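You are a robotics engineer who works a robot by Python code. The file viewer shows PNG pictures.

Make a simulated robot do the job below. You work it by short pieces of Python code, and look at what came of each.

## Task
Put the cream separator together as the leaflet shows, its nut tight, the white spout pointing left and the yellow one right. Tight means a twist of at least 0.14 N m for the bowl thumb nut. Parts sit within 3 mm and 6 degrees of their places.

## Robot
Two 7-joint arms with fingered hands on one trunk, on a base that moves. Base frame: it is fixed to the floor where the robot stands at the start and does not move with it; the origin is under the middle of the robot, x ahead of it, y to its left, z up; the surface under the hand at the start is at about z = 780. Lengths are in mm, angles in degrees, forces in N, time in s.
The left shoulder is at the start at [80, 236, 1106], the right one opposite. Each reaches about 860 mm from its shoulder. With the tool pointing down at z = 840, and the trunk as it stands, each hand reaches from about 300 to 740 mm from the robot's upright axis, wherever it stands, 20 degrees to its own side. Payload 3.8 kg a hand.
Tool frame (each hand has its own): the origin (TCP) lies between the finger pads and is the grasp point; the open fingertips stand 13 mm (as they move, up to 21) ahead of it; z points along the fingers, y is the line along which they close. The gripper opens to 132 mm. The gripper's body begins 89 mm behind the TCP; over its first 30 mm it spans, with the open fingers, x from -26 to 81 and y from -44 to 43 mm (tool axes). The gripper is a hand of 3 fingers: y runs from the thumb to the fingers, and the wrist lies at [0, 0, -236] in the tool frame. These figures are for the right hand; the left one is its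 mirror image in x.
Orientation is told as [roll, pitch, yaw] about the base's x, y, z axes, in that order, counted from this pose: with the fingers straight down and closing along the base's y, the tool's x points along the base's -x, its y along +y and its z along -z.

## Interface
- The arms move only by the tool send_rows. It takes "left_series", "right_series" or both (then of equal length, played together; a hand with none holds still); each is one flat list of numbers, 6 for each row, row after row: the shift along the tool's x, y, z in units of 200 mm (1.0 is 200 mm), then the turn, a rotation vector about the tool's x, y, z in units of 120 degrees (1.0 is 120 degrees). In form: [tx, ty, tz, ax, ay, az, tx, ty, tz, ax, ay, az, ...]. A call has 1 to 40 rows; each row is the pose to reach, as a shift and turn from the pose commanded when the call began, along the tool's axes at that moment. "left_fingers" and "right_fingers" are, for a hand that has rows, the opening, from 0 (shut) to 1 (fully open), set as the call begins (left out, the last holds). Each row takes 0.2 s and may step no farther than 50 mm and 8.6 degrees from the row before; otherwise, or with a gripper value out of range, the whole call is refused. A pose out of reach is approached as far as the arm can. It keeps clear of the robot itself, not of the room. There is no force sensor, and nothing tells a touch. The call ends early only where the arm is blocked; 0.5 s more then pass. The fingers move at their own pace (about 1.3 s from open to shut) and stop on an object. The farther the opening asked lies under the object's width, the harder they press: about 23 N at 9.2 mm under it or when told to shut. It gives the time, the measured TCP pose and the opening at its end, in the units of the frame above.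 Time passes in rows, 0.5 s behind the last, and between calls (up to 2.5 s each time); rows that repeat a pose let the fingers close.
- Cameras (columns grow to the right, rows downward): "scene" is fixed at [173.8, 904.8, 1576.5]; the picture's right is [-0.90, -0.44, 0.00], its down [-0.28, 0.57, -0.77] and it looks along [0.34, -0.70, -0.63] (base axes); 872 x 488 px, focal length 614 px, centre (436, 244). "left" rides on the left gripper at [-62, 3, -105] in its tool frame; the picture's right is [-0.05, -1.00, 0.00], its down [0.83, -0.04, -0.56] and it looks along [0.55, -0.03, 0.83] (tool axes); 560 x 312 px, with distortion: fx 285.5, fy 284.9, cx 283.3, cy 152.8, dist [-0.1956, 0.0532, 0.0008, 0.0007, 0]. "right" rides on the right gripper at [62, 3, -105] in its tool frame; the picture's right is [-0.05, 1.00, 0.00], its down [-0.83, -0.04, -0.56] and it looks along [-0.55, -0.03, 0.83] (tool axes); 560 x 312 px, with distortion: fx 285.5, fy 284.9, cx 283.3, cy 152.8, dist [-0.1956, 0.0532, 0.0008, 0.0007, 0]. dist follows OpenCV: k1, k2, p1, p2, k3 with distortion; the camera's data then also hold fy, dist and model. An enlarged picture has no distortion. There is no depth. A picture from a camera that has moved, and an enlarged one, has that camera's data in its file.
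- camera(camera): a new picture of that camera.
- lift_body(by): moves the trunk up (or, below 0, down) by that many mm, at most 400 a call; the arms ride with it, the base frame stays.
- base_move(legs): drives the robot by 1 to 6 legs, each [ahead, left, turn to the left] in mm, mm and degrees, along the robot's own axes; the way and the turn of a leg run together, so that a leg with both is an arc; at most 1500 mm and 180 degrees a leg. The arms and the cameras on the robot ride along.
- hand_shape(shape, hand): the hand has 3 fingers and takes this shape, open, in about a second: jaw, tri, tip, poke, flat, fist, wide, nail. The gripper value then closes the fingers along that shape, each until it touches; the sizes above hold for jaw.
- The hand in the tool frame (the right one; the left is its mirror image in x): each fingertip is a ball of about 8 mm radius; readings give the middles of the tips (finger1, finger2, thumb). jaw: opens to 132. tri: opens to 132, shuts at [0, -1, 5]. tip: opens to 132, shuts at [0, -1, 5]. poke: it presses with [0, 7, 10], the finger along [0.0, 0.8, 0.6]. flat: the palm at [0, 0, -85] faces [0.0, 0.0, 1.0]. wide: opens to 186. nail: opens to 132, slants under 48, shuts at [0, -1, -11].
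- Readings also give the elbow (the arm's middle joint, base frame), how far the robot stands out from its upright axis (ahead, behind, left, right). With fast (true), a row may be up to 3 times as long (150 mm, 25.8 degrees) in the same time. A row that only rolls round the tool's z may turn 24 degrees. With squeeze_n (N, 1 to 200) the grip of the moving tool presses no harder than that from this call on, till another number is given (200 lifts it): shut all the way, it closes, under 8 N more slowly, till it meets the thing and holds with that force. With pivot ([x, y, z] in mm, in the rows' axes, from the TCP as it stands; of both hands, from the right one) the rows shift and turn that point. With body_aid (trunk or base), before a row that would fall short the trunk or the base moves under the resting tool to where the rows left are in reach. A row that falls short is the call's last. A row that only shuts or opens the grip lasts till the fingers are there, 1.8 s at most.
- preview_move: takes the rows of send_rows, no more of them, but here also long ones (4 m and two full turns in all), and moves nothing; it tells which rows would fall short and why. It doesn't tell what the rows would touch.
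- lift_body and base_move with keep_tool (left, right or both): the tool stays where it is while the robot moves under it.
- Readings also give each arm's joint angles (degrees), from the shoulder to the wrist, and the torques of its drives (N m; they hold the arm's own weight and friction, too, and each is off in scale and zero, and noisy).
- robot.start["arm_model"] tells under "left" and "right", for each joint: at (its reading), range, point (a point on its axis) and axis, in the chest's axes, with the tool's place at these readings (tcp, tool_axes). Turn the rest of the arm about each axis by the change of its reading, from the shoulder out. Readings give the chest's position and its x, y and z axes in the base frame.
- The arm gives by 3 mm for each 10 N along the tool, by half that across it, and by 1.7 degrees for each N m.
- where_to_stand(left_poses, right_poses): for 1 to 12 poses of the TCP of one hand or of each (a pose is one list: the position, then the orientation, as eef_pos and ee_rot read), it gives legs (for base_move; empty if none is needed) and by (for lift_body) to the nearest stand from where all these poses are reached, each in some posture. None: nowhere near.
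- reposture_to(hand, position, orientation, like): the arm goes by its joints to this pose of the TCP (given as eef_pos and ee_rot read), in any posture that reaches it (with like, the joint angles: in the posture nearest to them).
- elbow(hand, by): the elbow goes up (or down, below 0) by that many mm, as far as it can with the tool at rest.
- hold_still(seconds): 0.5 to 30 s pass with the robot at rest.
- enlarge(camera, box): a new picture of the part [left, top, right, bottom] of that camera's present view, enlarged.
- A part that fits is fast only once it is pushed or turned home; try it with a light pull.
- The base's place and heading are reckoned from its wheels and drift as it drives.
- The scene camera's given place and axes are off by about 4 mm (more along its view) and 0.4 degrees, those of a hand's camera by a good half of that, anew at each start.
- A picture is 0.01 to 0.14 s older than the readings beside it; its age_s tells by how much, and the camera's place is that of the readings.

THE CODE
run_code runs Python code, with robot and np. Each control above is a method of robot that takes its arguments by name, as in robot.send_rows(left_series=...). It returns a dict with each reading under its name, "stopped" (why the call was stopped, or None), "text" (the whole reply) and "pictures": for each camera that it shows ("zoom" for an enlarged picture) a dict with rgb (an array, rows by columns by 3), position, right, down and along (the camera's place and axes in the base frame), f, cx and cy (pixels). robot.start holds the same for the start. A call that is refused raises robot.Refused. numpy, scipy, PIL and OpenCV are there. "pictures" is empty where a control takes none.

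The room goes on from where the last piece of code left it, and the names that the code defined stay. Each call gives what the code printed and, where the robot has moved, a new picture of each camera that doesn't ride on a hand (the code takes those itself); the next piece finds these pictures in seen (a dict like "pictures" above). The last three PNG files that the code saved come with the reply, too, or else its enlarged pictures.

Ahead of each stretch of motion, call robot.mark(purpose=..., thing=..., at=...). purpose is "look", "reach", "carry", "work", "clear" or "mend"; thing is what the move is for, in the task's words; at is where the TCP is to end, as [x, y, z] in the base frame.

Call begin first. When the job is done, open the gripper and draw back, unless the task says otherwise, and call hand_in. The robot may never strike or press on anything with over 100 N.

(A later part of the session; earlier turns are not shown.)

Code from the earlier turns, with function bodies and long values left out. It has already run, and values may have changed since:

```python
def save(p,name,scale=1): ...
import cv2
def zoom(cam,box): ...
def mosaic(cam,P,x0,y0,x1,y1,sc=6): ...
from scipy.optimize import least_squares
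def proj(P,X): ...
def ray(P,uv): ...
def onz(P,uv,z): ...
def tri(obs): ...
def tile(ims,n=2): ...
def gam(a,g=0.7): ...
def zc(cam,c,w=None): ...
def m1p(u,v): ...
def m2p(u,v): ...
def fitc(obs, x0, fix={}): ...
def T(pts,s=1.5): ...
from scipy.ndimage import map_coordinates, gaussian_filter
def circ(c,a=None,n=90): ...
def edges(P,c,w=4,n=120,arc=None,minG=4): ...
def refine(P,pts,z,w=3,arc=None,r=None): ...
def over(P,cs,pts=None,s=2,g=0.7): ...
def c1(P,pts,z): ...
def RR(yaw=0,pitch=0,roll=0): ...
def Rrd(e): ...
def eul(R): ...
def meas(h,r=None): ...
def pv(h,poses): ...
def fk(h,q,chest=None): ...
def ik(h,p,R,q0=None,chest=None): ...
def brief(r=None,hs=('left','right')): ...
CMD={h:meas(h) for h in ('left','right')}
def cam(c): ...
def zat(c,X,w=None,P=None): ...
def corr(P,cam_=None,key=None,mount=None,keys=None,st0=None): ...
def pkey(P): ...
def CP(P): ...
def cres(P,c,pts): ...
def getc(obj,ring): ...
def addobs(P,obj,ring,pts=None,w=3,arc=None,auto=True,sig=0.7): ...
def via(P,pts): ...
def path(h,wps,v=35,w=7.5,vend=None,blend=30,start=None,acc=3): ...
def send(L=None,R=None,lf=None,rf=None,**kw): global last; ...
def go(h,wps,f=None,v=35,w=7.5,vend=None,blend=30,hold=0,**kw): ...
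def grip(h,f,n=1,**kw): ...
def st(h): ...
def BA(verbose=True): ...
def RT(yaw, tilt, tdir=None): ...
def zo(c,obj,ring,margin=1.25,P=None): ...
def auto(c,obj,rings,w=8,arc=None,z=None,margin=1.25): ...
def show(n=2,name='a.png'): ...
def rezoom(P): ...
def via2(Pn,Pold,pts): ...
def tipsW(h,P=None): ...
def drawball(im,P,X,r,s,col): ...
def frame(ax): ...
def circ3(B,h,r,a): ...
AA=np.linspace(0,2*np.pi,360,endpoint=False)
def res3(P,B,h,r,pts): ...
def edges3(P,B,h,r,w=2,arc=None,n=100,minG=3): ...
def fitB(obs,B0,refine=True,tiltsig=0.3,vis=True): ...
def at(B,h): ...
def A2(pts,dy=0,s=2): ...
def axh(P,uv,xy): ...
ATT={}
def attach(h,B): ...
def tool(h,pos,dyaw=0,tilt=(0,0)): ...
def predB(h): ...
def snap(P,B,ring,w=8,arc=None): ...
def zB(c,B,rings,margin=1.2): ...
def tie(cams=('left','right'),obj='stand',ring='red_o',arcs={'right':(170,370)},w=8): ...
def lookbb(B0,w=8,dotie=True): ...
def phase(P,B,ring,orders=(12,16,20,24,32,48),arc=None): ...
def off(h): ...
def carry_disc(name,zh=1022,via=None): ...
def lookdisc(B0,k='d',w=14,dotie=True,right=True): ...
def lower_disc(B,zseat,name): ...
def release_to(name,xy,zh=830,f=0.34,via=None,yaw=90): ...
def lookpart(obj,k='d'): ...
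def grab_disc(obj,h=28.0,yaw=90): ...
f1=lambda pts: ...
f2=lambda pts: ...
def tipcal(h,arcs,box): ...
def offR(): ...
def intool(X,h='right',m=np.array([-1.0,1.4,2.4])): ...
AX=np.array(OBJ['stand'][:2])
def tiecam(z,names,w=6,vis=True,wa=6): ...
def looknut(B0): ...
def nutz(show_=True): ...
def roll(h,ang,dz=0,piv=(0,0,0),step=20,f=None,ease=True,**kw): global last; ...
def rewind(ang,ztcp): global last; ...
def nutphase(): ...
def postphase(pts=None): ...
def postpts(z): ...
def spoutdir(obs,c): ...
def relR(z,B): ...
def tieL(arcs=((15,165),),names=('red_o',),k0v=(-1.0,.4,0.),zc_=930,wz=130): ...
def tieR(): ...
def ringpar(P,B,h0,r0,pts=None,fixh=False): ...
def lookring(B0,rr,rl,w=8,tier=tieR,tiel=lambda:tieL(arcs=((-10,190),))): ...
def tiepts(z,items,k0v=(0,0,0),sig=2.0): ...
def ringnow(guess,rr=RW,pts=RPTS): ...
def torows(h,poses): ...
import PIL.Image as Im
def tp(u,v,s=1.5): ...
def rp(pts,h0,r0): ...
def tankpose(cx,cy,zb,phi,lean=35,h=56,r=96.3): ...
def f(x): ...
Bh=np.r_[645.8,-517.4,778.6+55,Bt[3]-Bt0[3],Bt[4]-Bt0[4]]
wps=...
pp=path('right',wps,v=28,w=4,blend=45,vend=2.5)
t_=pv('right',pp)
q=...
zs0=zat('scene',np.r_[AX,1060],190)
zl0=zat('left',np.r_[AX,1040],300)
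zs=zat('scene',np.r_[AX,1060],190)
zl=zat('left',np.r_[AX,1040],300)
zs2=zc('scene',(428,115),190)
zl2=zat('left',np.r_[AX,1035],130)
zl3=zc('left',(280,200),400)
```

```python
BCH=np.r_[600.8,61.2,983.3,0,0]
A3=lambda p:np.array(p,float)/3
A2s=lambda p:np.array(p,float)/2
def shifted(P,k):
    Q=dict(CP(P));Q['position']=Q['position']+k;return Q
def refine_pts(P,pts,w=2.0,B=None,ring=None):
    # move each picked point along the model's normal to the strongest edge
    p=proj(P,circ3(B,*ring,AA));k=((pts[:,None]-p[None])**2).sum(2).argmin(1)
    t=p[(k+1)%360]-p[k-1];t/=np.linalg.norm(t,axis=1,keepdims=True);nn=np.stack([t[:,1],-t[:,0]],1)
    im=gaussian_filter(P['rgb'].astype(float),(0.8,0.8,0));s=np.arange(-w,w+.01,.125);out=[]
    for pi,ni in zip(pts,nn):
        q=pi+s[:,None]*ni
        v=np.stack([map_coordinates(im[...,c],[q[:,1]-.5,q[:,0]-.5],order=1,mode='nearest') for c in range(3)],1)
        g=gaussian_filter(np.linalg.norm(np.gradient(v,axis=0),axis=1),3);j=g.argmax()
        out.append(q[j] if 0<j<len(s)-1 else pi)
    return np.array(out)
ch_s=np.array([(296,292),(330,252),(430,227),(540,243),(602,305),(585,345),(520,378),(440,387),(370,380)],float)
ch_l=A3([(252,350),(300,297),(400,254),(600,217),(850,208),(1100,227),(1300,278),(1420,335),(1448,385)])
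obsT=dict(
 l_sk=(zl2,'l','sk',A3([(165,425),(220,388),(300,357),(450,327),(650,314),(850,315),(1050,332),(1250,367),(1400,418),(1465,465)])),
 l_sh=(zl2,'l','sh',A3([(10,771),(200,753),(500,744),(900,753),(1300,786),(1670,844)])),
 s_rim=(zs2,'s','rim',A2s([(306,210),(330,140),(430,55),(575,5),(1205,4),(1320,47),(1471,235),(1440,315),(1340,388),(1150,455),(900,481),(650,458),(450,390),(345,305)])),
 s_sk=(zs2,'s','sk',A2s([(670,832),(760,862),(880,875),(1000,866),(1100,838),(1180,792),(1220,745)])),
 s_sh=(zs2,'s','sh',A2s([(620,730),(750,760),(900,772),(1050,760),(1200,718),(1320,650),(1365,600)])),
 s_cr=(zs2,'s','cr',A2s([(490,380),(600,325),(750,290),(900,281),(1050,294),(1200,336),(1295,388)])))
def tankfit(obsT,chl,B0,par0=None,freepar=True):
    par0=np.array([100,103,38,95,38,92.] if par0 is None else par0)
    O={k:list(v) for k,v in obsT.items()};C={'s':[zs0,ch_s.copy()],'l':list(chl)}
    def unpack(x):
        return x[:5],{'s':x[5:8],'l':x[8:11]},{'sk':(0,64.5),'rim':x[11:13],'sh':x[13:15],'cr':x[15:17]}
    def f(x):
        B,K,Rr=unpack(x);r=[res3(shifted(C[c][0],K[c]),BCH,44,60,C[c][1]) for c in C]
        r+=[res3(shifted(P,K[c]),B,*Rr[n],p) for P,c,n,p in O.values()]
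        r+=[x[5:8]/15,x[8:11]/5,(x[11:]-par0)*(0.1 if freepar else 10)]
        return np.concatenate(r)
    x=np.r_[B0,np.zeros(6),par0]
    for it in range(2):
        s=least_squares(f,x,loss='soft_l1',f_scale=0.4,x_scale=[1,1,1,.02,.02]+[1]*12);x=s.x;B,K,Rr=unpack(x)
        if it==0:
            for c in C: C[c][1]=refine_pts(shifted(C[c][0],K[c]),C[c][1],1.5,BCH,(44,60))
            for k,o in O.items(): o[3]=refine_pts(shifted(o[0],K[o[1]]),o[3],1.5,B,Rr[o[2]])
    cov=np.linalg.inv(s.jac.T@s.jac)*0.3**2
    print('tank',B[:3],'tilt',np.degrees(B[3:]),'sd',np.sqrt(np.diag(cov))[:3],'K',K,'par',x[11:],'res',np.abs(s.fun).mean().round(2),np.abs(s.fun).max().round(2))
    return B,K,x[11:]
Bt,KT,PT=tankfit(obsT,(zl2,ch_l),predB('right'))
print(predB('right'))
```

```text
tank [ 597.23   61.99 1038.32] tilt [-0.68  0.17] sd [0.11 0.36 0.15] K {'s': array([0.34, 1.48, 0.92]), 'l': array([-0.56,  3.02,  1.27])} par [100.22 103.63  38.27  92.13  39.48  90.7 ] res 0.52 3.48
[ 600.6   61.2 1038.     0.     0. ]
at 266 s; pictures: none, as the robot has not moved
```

```python
Rr={'sk':(0,64.5),'rim':PT[0:2],'sh':PT[2:4],'cr':PT[4:6]}
for k,(P_,c,n,p) in obsT.items(): print(k,res3(shifted(P_,KT[c]),Bt,*Rr[n],p).round(1))
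print(res3(shifted(zs0,KT['s']),BCH,44,60,ch_s).round(1),res3(shifted(zl2,KT['l']),BCH,44,60,ch_l).round(1))
def ov(P_,k,items,s):
    Q=shifted(P_,k);im=cv2.resize(gam(P_),None,fx=s,fy=s,interpolation=cv2.INTER_CUBIC)
    for B_,r_ in items:
        for q in proj(Q,circ3(B_,*r_,AA[::4])): cv2.circle(im,(int(q[0]*s),int(q[1]*s)),1,(0,255,0),-1)
    return im
items=[(Bt,r_) for r_ in Rr.values()]+[(BCH,(44,60))]
Im.fromarray(ov(zs2,KT['s'],items,2)).save('a.png');Im.fromarray(ov(zl2,KT['l'],items,3)).save('b.png')
```

```text
l_sk [-0.2  1.   0.1 -0.6 -0.1 -0.4 -0.4 -0.5 -0.4 -0.9]
l_sh [ 0.2 -0.   0.  -0.   0.6 -0.2]
s_rim [ 0.  -0.8 -0.7  3.1  0.8  0.2  0.1 -2.2 -0.2 -0.2 -0.  -0.6 -0.2  2.1]
s_sk [ 0.6 -0.4 -0.3 -0.4 -0.3 -0.5 -1.2]
s_sh [ 0.8  0.5 -0.4 -0.7  0.4  0.3 -0. ]
s_cr [ 0.3 -0.4 -0.2 -0.2 -0.7 -0.6 -0.3]
[ 3.5 -1.6 -0.6  0.3  0.8 -0.7  0.   0.9 -1.7] [-0.   1.1  0.  -0.7 -0.5 -0.5  2.3  1.7 -0.3]
at 266 s; pictures: a.png, b.png
```

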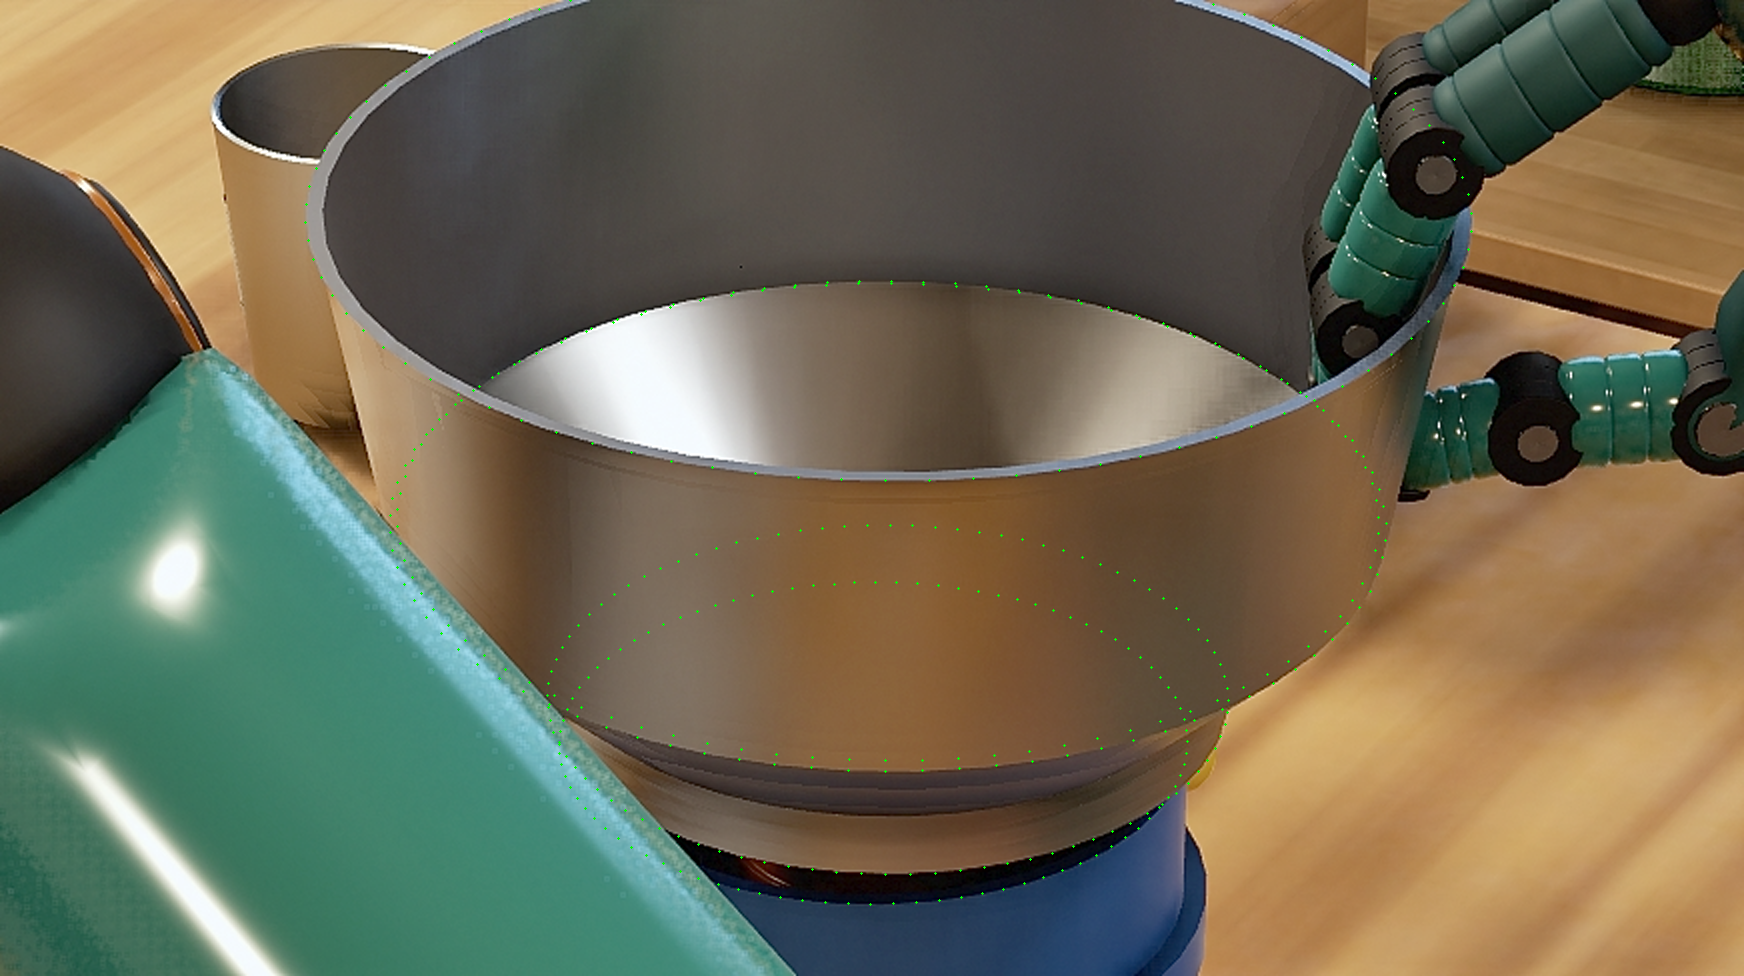

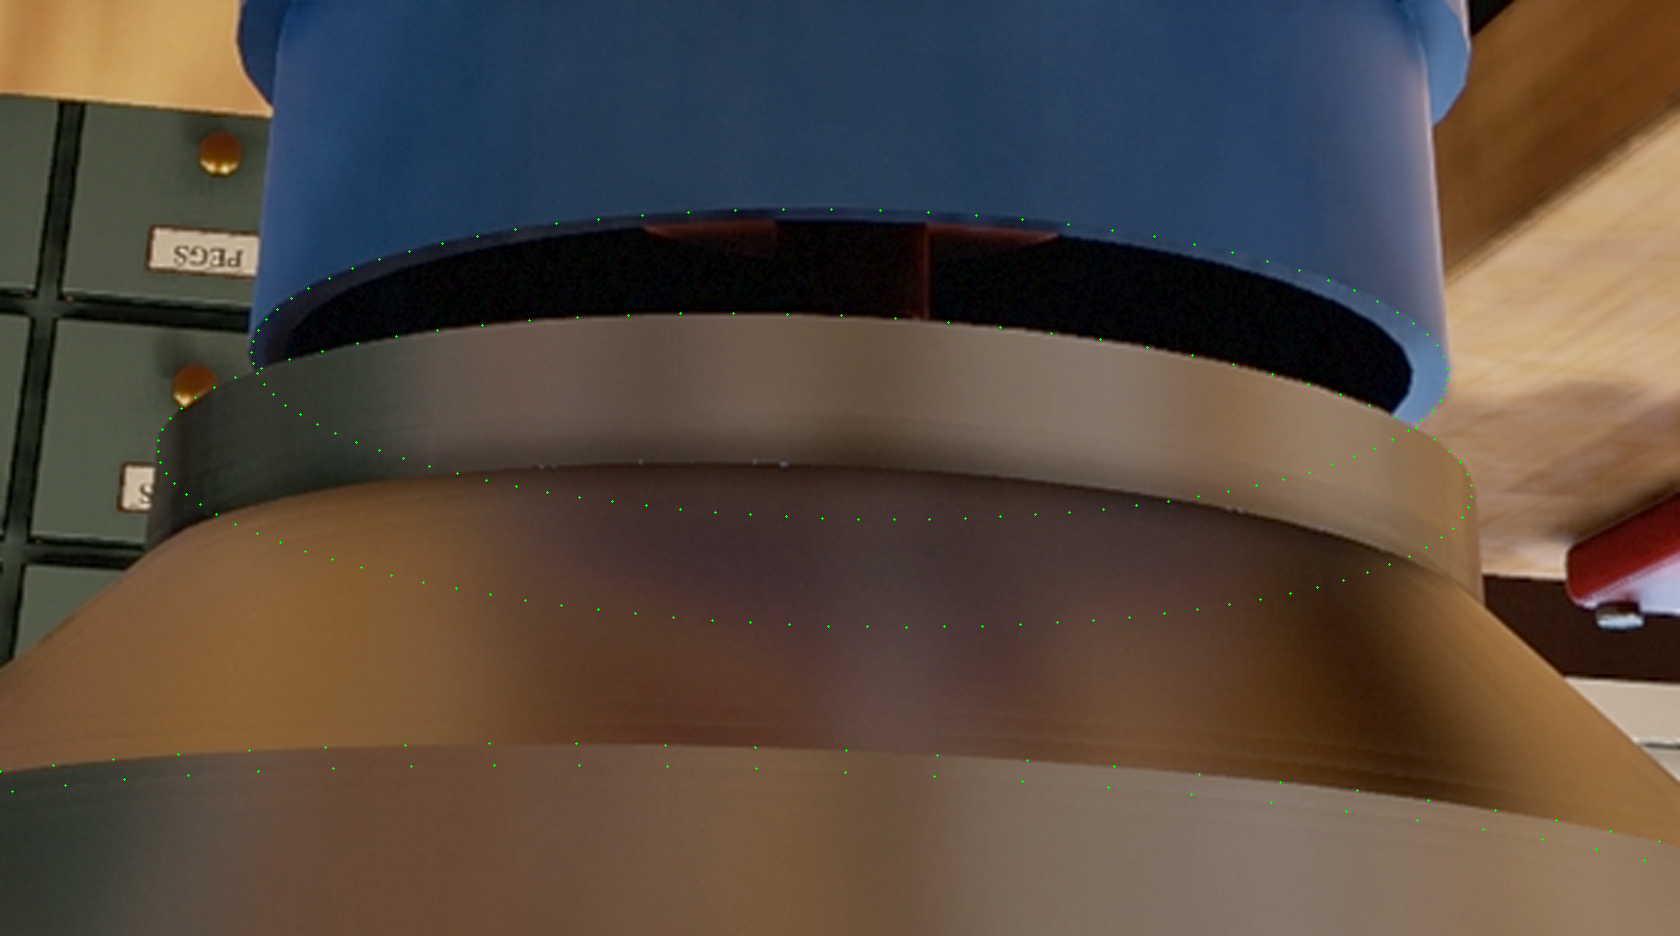

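```python
attach('right',Bt)
go('right',[tool('right',[600.7,61.2,1030.0])],v=3.5,w=1.0,blend=1)
def tanknow(guess,K=None,par=None,arc_ch=True):
    global zs2,zl2
    K=K or KT;par=PT if par is None else par
    old=zl2
    zs2=zc('scene',(428,122),190);zs2['cam']='scene'
    zl2=zat('left',np.r_[AX,1025],140)
    return zs2,zl2
zs2,zl2=tanknow(None)
Bp=predB('right')
items=[(Bp,r_) for r_ in Rr.values()]+[(BCH,(44,60)),(BCH,(0,64.5))]
Im.fromarray(ov(zs2,KT['s'],items,2)).save('a.png');Im.fromarray(ov(zl2,KT['l'],items,3)).save('b.png')
```

```text
t 267.0 right [ 515.2   15.2 1091. ] [ 43.8   0.2 -63.1] err [-1.47 -0.16  1.19] [-0.03 -0.39 -0.1 ] w 0.0 tips [[12.1, 6.4, 4.8], [-12.1, 6.8, 5.3], [-0.7, -7.4, 3.2]]
    q [139.3, 57.9, -74.1, 134.8, 79.3, -77.3, 88.0] tq [13.75, 3.33, 6.58, -4.49, -1.55, 0.18, 0.08] chest [134.1, 0.8, 1101.9]
at 267 s; pictures: scene, a.png, b.png
```

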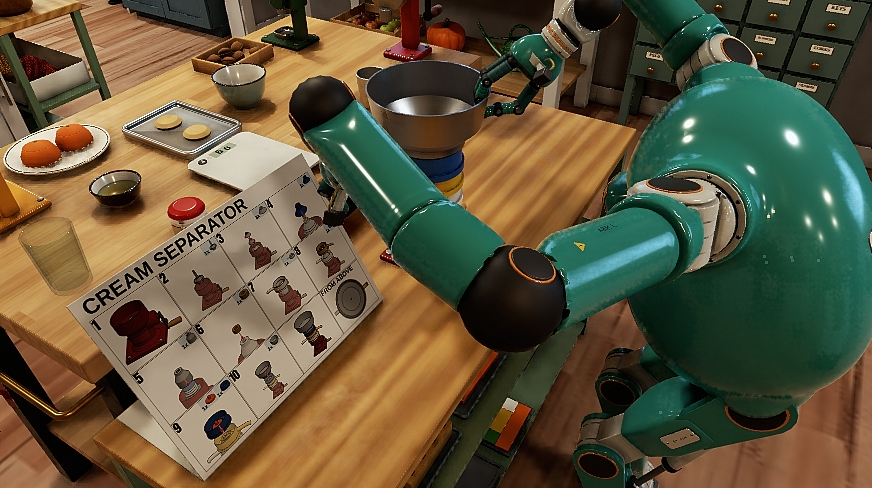

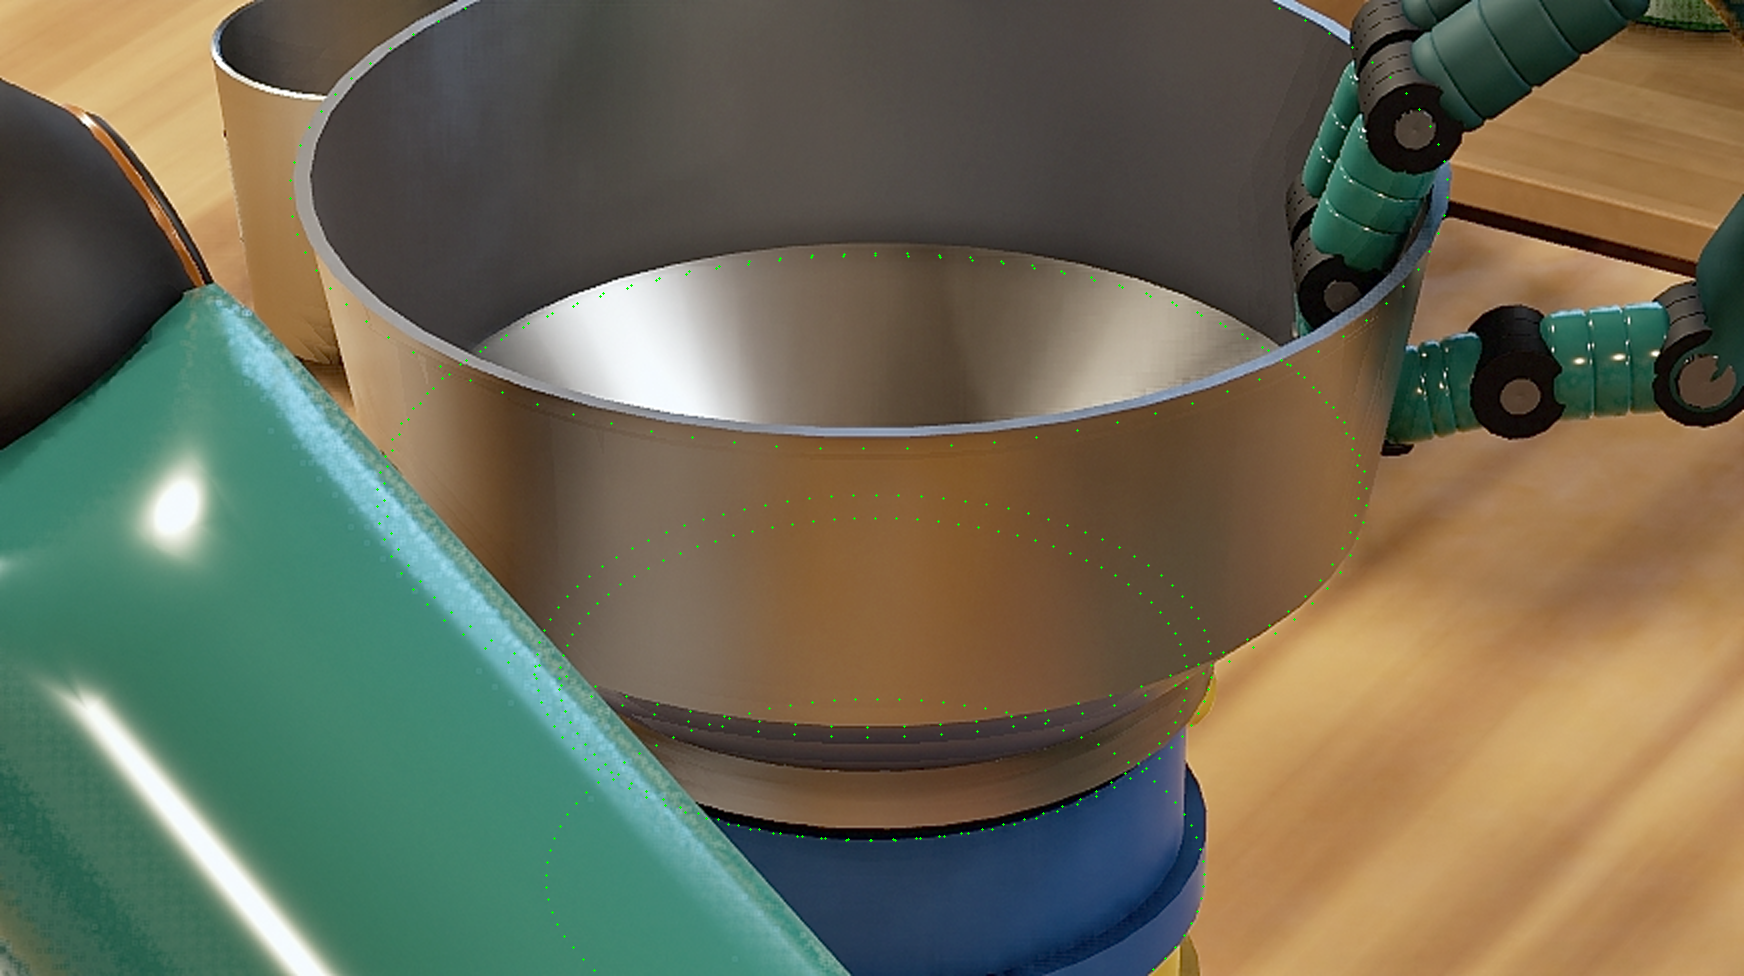

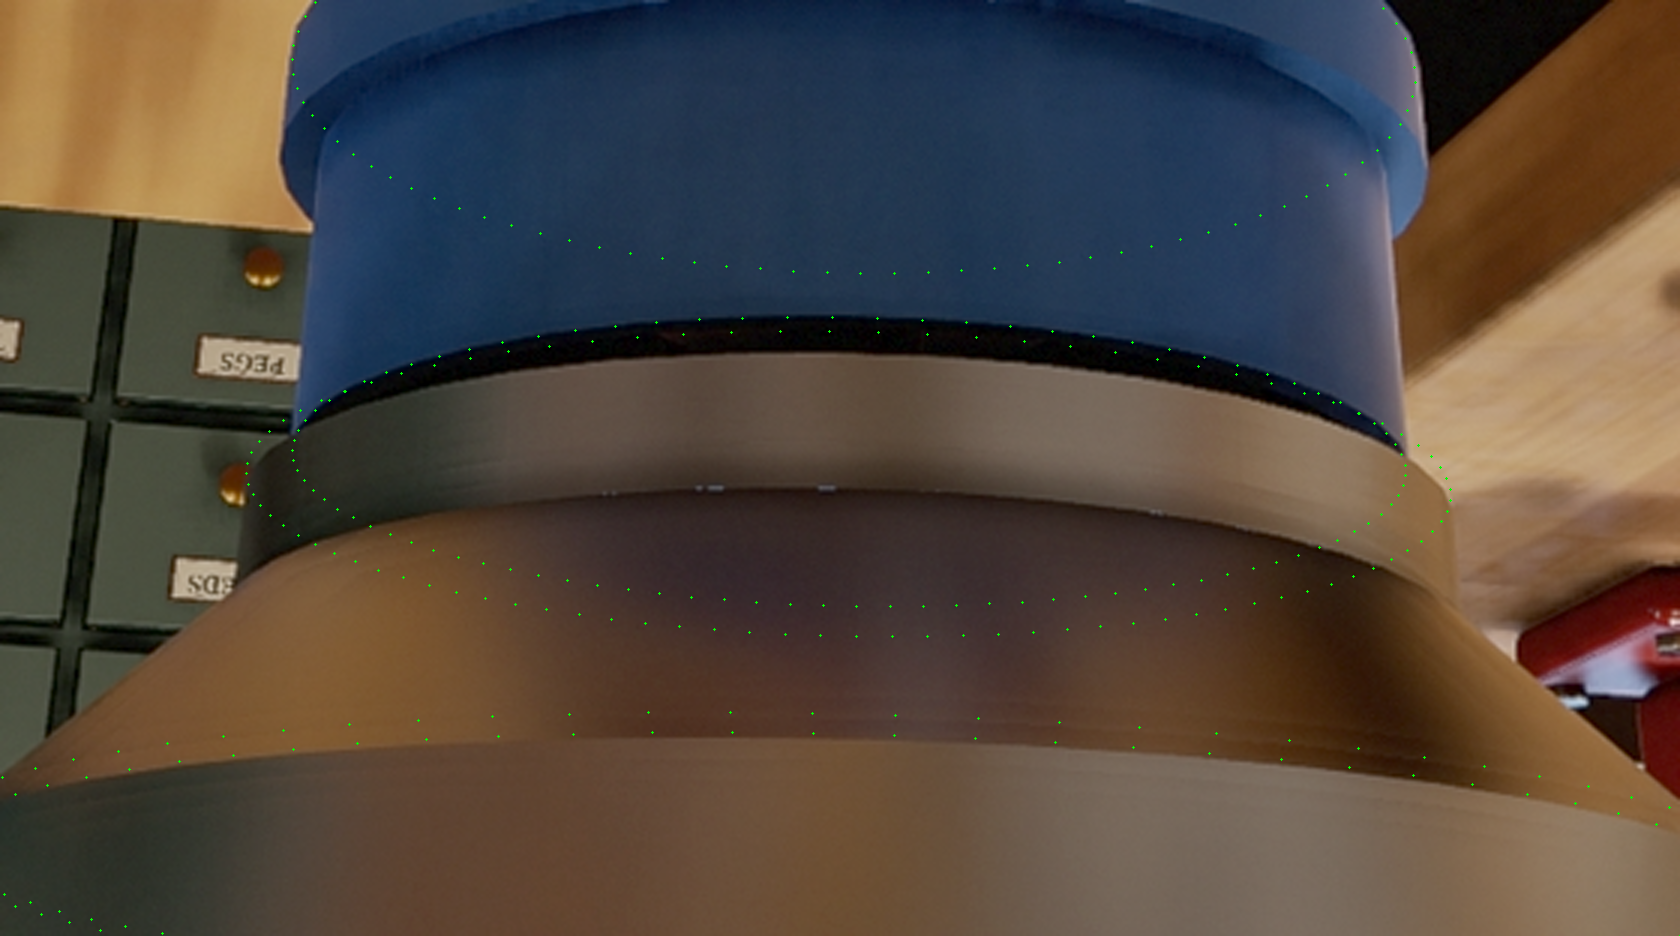

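```python
ch_l=A3([(320,403),(400,372),(600,329),(830,317),(1050,330),(1250,370),(1380,424),(293,445),(1406,470)])
obsT=dict(
 l_sk=(zl2,'l','sk',A3([(255,462),(300,432),(400,400),(600,363),(830,352),(1050,365),(1250,401),(1400,452),(1445,490)])),
 l_sh=(zl2,'l','sh',A3([(10,795),(200,765),(500,741),(730,737),(1000,745),(1300,772),(1670,827)])),
 s_rim=(zs2,'s','rim',A2s([(295,175),(330,88),(450,5),(1310,6),(1450,195),(1410,285),(1300,355),(1100,420),(880,437),(650,417),(450,355),(330,265)])),
 s_sk=(zs2,'s','sk',A2s([(700,802),(780,821),(880,829),(1000,819),(1100,787),(1170,743)])),
 s_sh=(zs2,'s','sh',A2s([(620,691),(750,717),(880,727),(1050,711),(1200,667),(1300,607)])),
 s_cr=(zs2,'s','cr',A2s([(490,338),(600,285),(750,251),(880,243),(1050,257),(1200,303),(1270,340)])))
Bt2,KT2,PT2=tankfit(obsT,(zl2,ch_l),predB('right'),par0=PT,freepar=False)
```

```text
tank [ 600.99   59.66 1031.63] tilt [-0.16 -0.  ] sd [0.11 0.37 0.15] K {'s': array([0.29, 1.73, 1.12]), 'l': array([-0.6 ,  2.4 ,  1.16])} par [100.22 103.67  38.26  92.13  39.45  90.68] res 0.55 3.59
at 267 s; pictures: none, as the robot has not moved
```

```python
Bt2[1]=60.2;attach('right',Bt2)
go('right',[tool('right',[600.7,61.1,1028.5]),tool('right',[600.7,61.1,1018.3])],v=2.2,w=1.0,blend=1)
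zs2,zl2=tanknow(None)
Bp=np.r_[600.7,61.1,1019.3,0,0]
items=[(Bp,r_) for r_ in Rr.values()]+[(BCH,(0,64.5))]
Im.fromarray(ov(zs2,KT2['s'],items,2)).save('a.png');Im.fromarray(ov(zl2,KT2['l'],items,3)).save('b.png')
```

```text
t 269.0 right [ 515.6   15.8 1078.5] [ 43.6   0.2 -63.1] err [-0.95 -0.47  1.78] [-0.12 -0.37 -0.1 ] w 0.0 tips [[12.1, 6.4, 4.8], [-12.1, 6.9, 6.2], [-0.7, -7.4, 3.2]]
    q [137.9, 57.3, -75.0, 135.7, 77.1, -77.1, 89.1] tq [13.5, 4.0, 6.05, -4.17, -1.43, 0.11, -0.05] chest [134.0, 0.8, 1101.9]
at 269 s; pictures: scene, a.png, b.png
```

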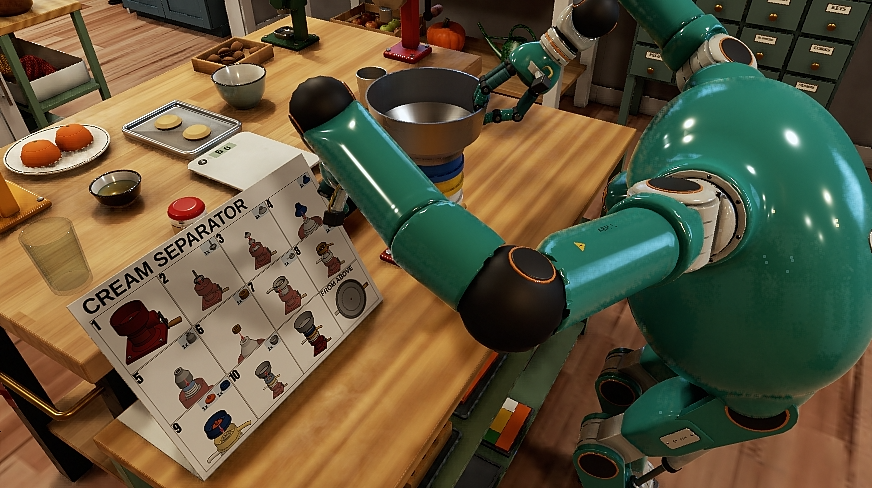

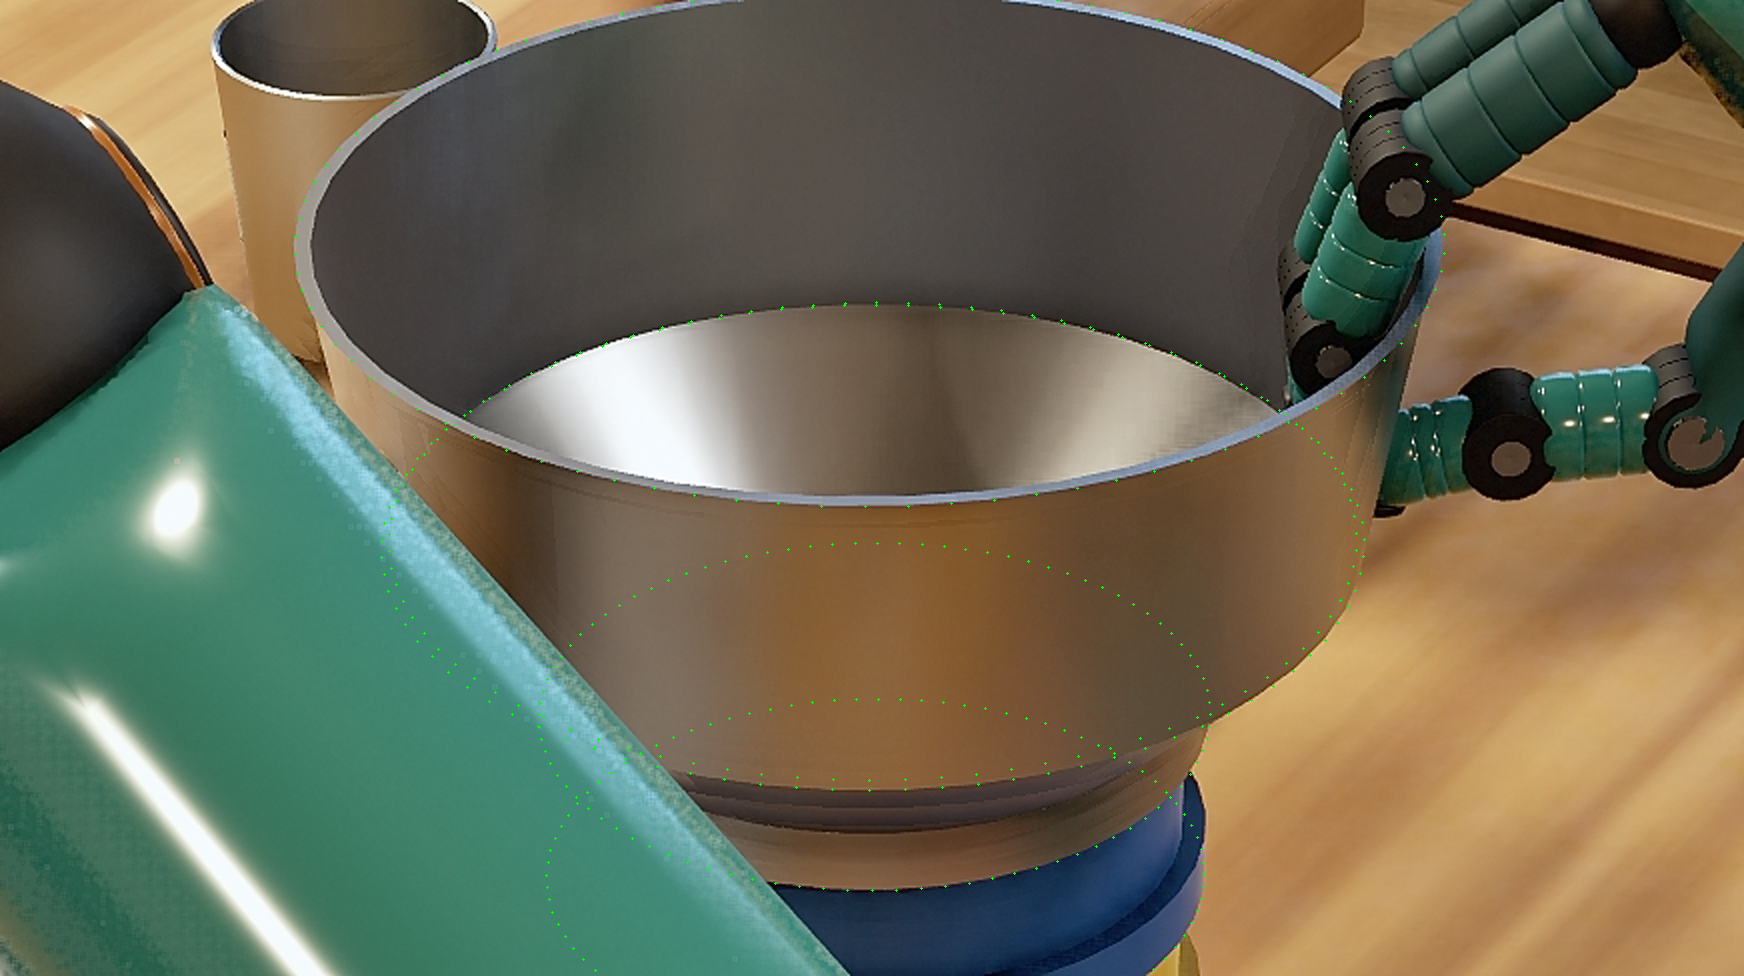

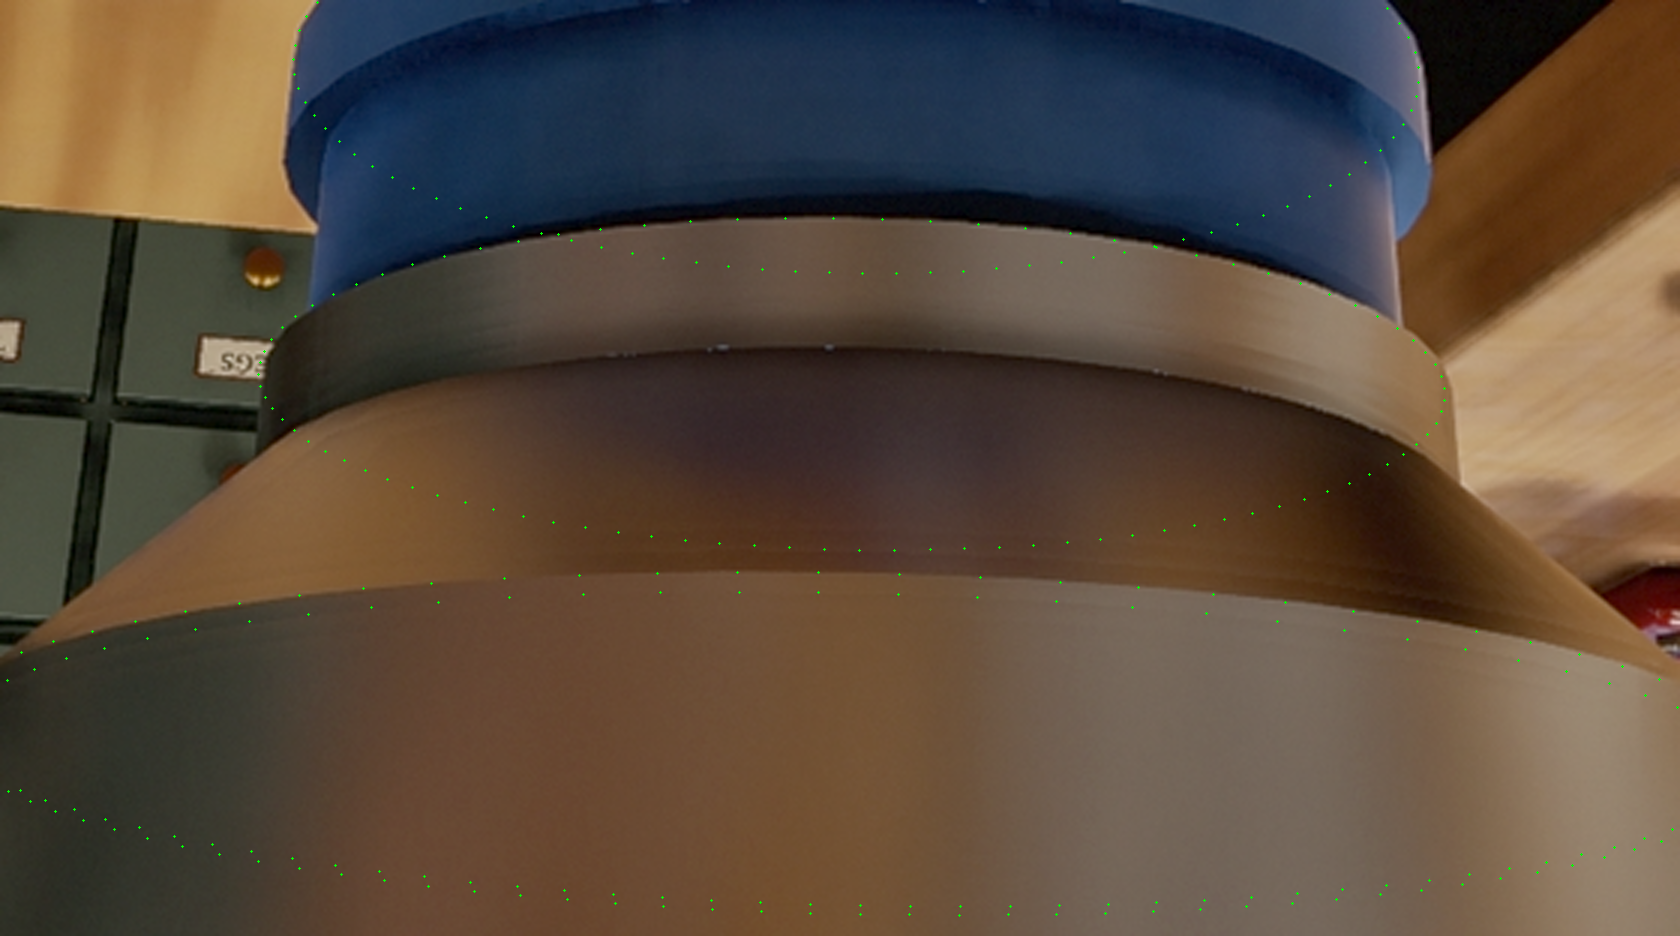

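```python
p0,R0=CMD['right']
PH2=207
uo=np.r_[np.cos(np.radians(PH2)),np.sin(np.radians(PH2)),0];up=np.r_[0,0,1]+uo*np.tan(np.radians(7))
robot.mark(purpose='clear',thing='steel tank',at=[float(x) for x in p0+up*65])
grip('right',0.36,n=3)
zs2,zl2=tanknow(None)
wps=[(p0+up*65,R0)]
pp=path('right',wps,v=20);t_=pv('right',pp);print(t_[:200])
Im.fromarray(ov(zs2,KT2['s'],items,2)).save('a.png')
if t_.startswith('every'): go('right',wps,v=20)
zr=zc('right',(280,156),558);zr['cam']='right'
Im.fromarray(gam(zr)).resize((1120,624),Im.LANCZOS).save('c.png')
zs2,zl2=tanknow(None)
Im.fromarray(ov(zs2,KT2['s'],items,2)).save('b.png')
```

```text
t 270.8 right [ 516.7   14.5 1077.7] [ 43.5   0.3 -63.1] err [ 0.15 -1.77  0.98] [-0.08 -0.24 -0.1 ] w 46.7 tips [[12.0, 32.0, 4.9], [-12.1, 31.0, 5.1], [-0.1, -32.1, 4.0]]
    q [137.7, 57.3, -75.0, 135.6, 77.3, -77.1, 89.0] tq [12.39, 2.95, 5.37, -3.95, -0.49, 0.1, 0.0] chest [133.9, 0.8, 1101.9]
every row is in reach
right fingertips at the last pose, as now bent (base frame): [[527.0, 35.0, 1160.0], [537.0, 14.0, 1159.0], [490.0, 3.0, 1117.0]]
t 272.4 right [ 508.9   13.7 1141. ] [ 43.5   0.3 -63.1] err [-0.54  1.06 -0.72] [-0.08 -0.24 -0.1 ] w 46.7 tips [[12.0, 32.0, 4.9], [-12.1, 31.0, 5.1], [-0.1, -32.1, 4.0]]
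    q [144.2, 59.5, -70.3, 129.7, 88.6, -79.3, 82.0] tq [11.44, 3.06, 4.75, -4.21, -0.47, 0.14, 0.05] chest [133.7, -0.3, 1101.4]
at 272 s; pictures: scene, a.png, c.png, b.png
```

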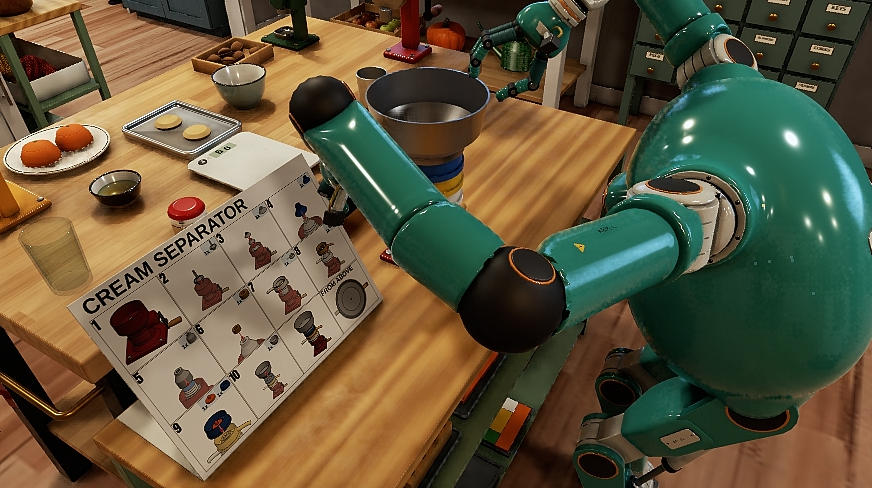

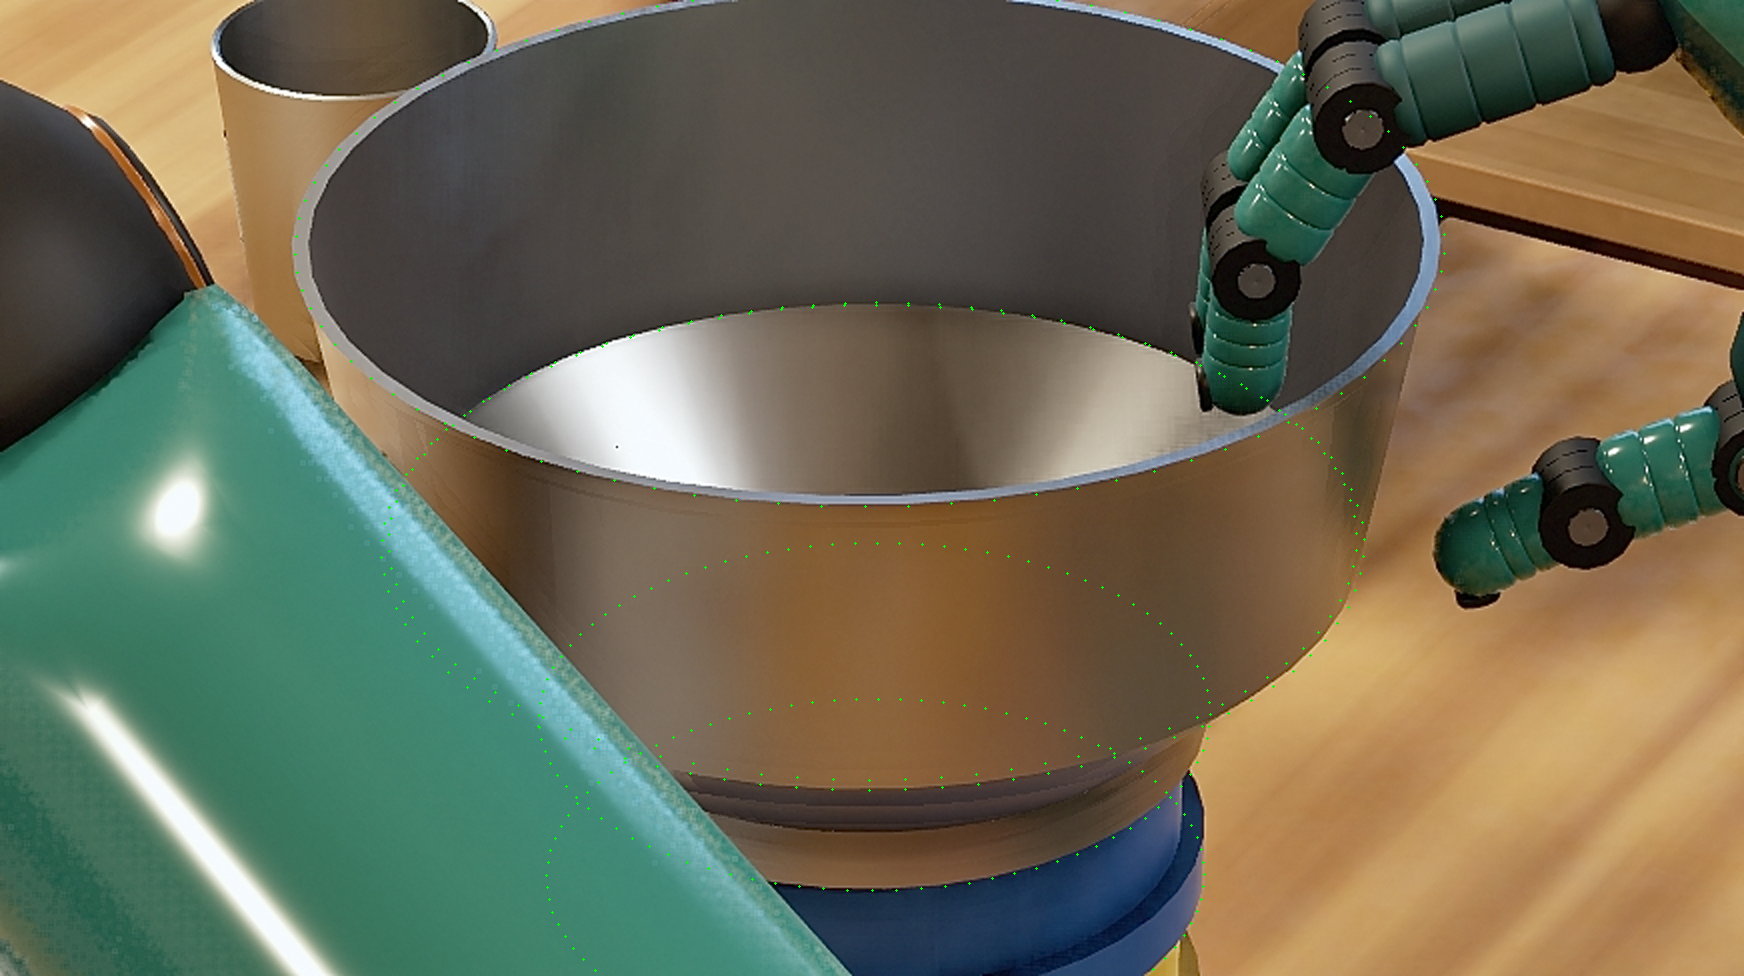

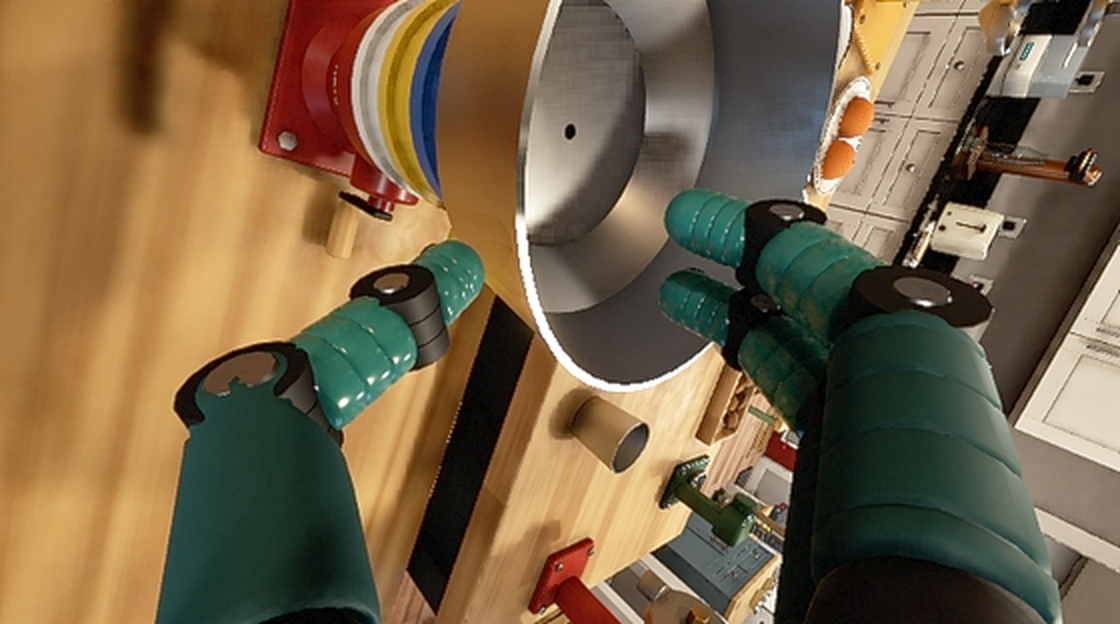

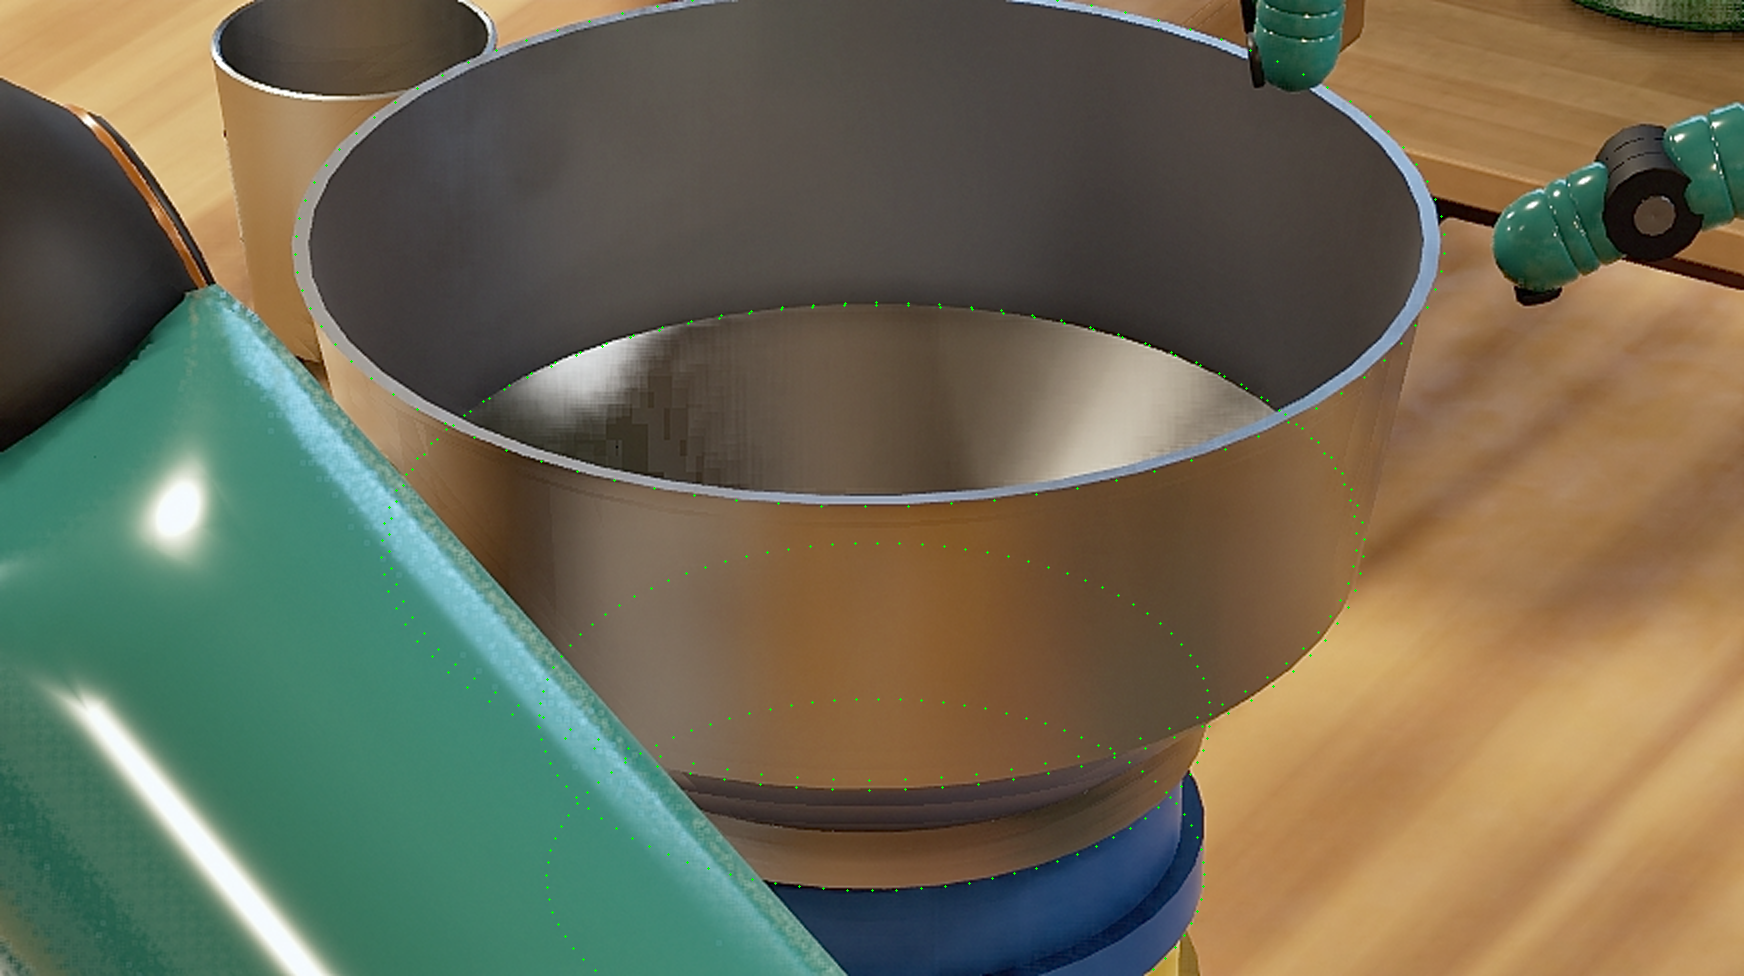

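```python
za=zat('left',np.r_[AX,965],230)
zb=zc('right',(200,55),190);zb['cam']='right'
k=KT2['l']
items=[(np.r_[AX,z_,0,0],(h_,64.5)) for z_ in (910.7,946.9,983.1,1019.3) for h_ in (0,)]+[(np.r_[AX,0,0,0],(890,60))]
Im.fromarray(ov(za,k,items,3)).save('a.png')
Im.fromarray(ov(zb,np.r_[0.8,1.7,0.5],items,3)).save('b.png')
```

```text
at 272 s; pictures: a.png, b.png
```

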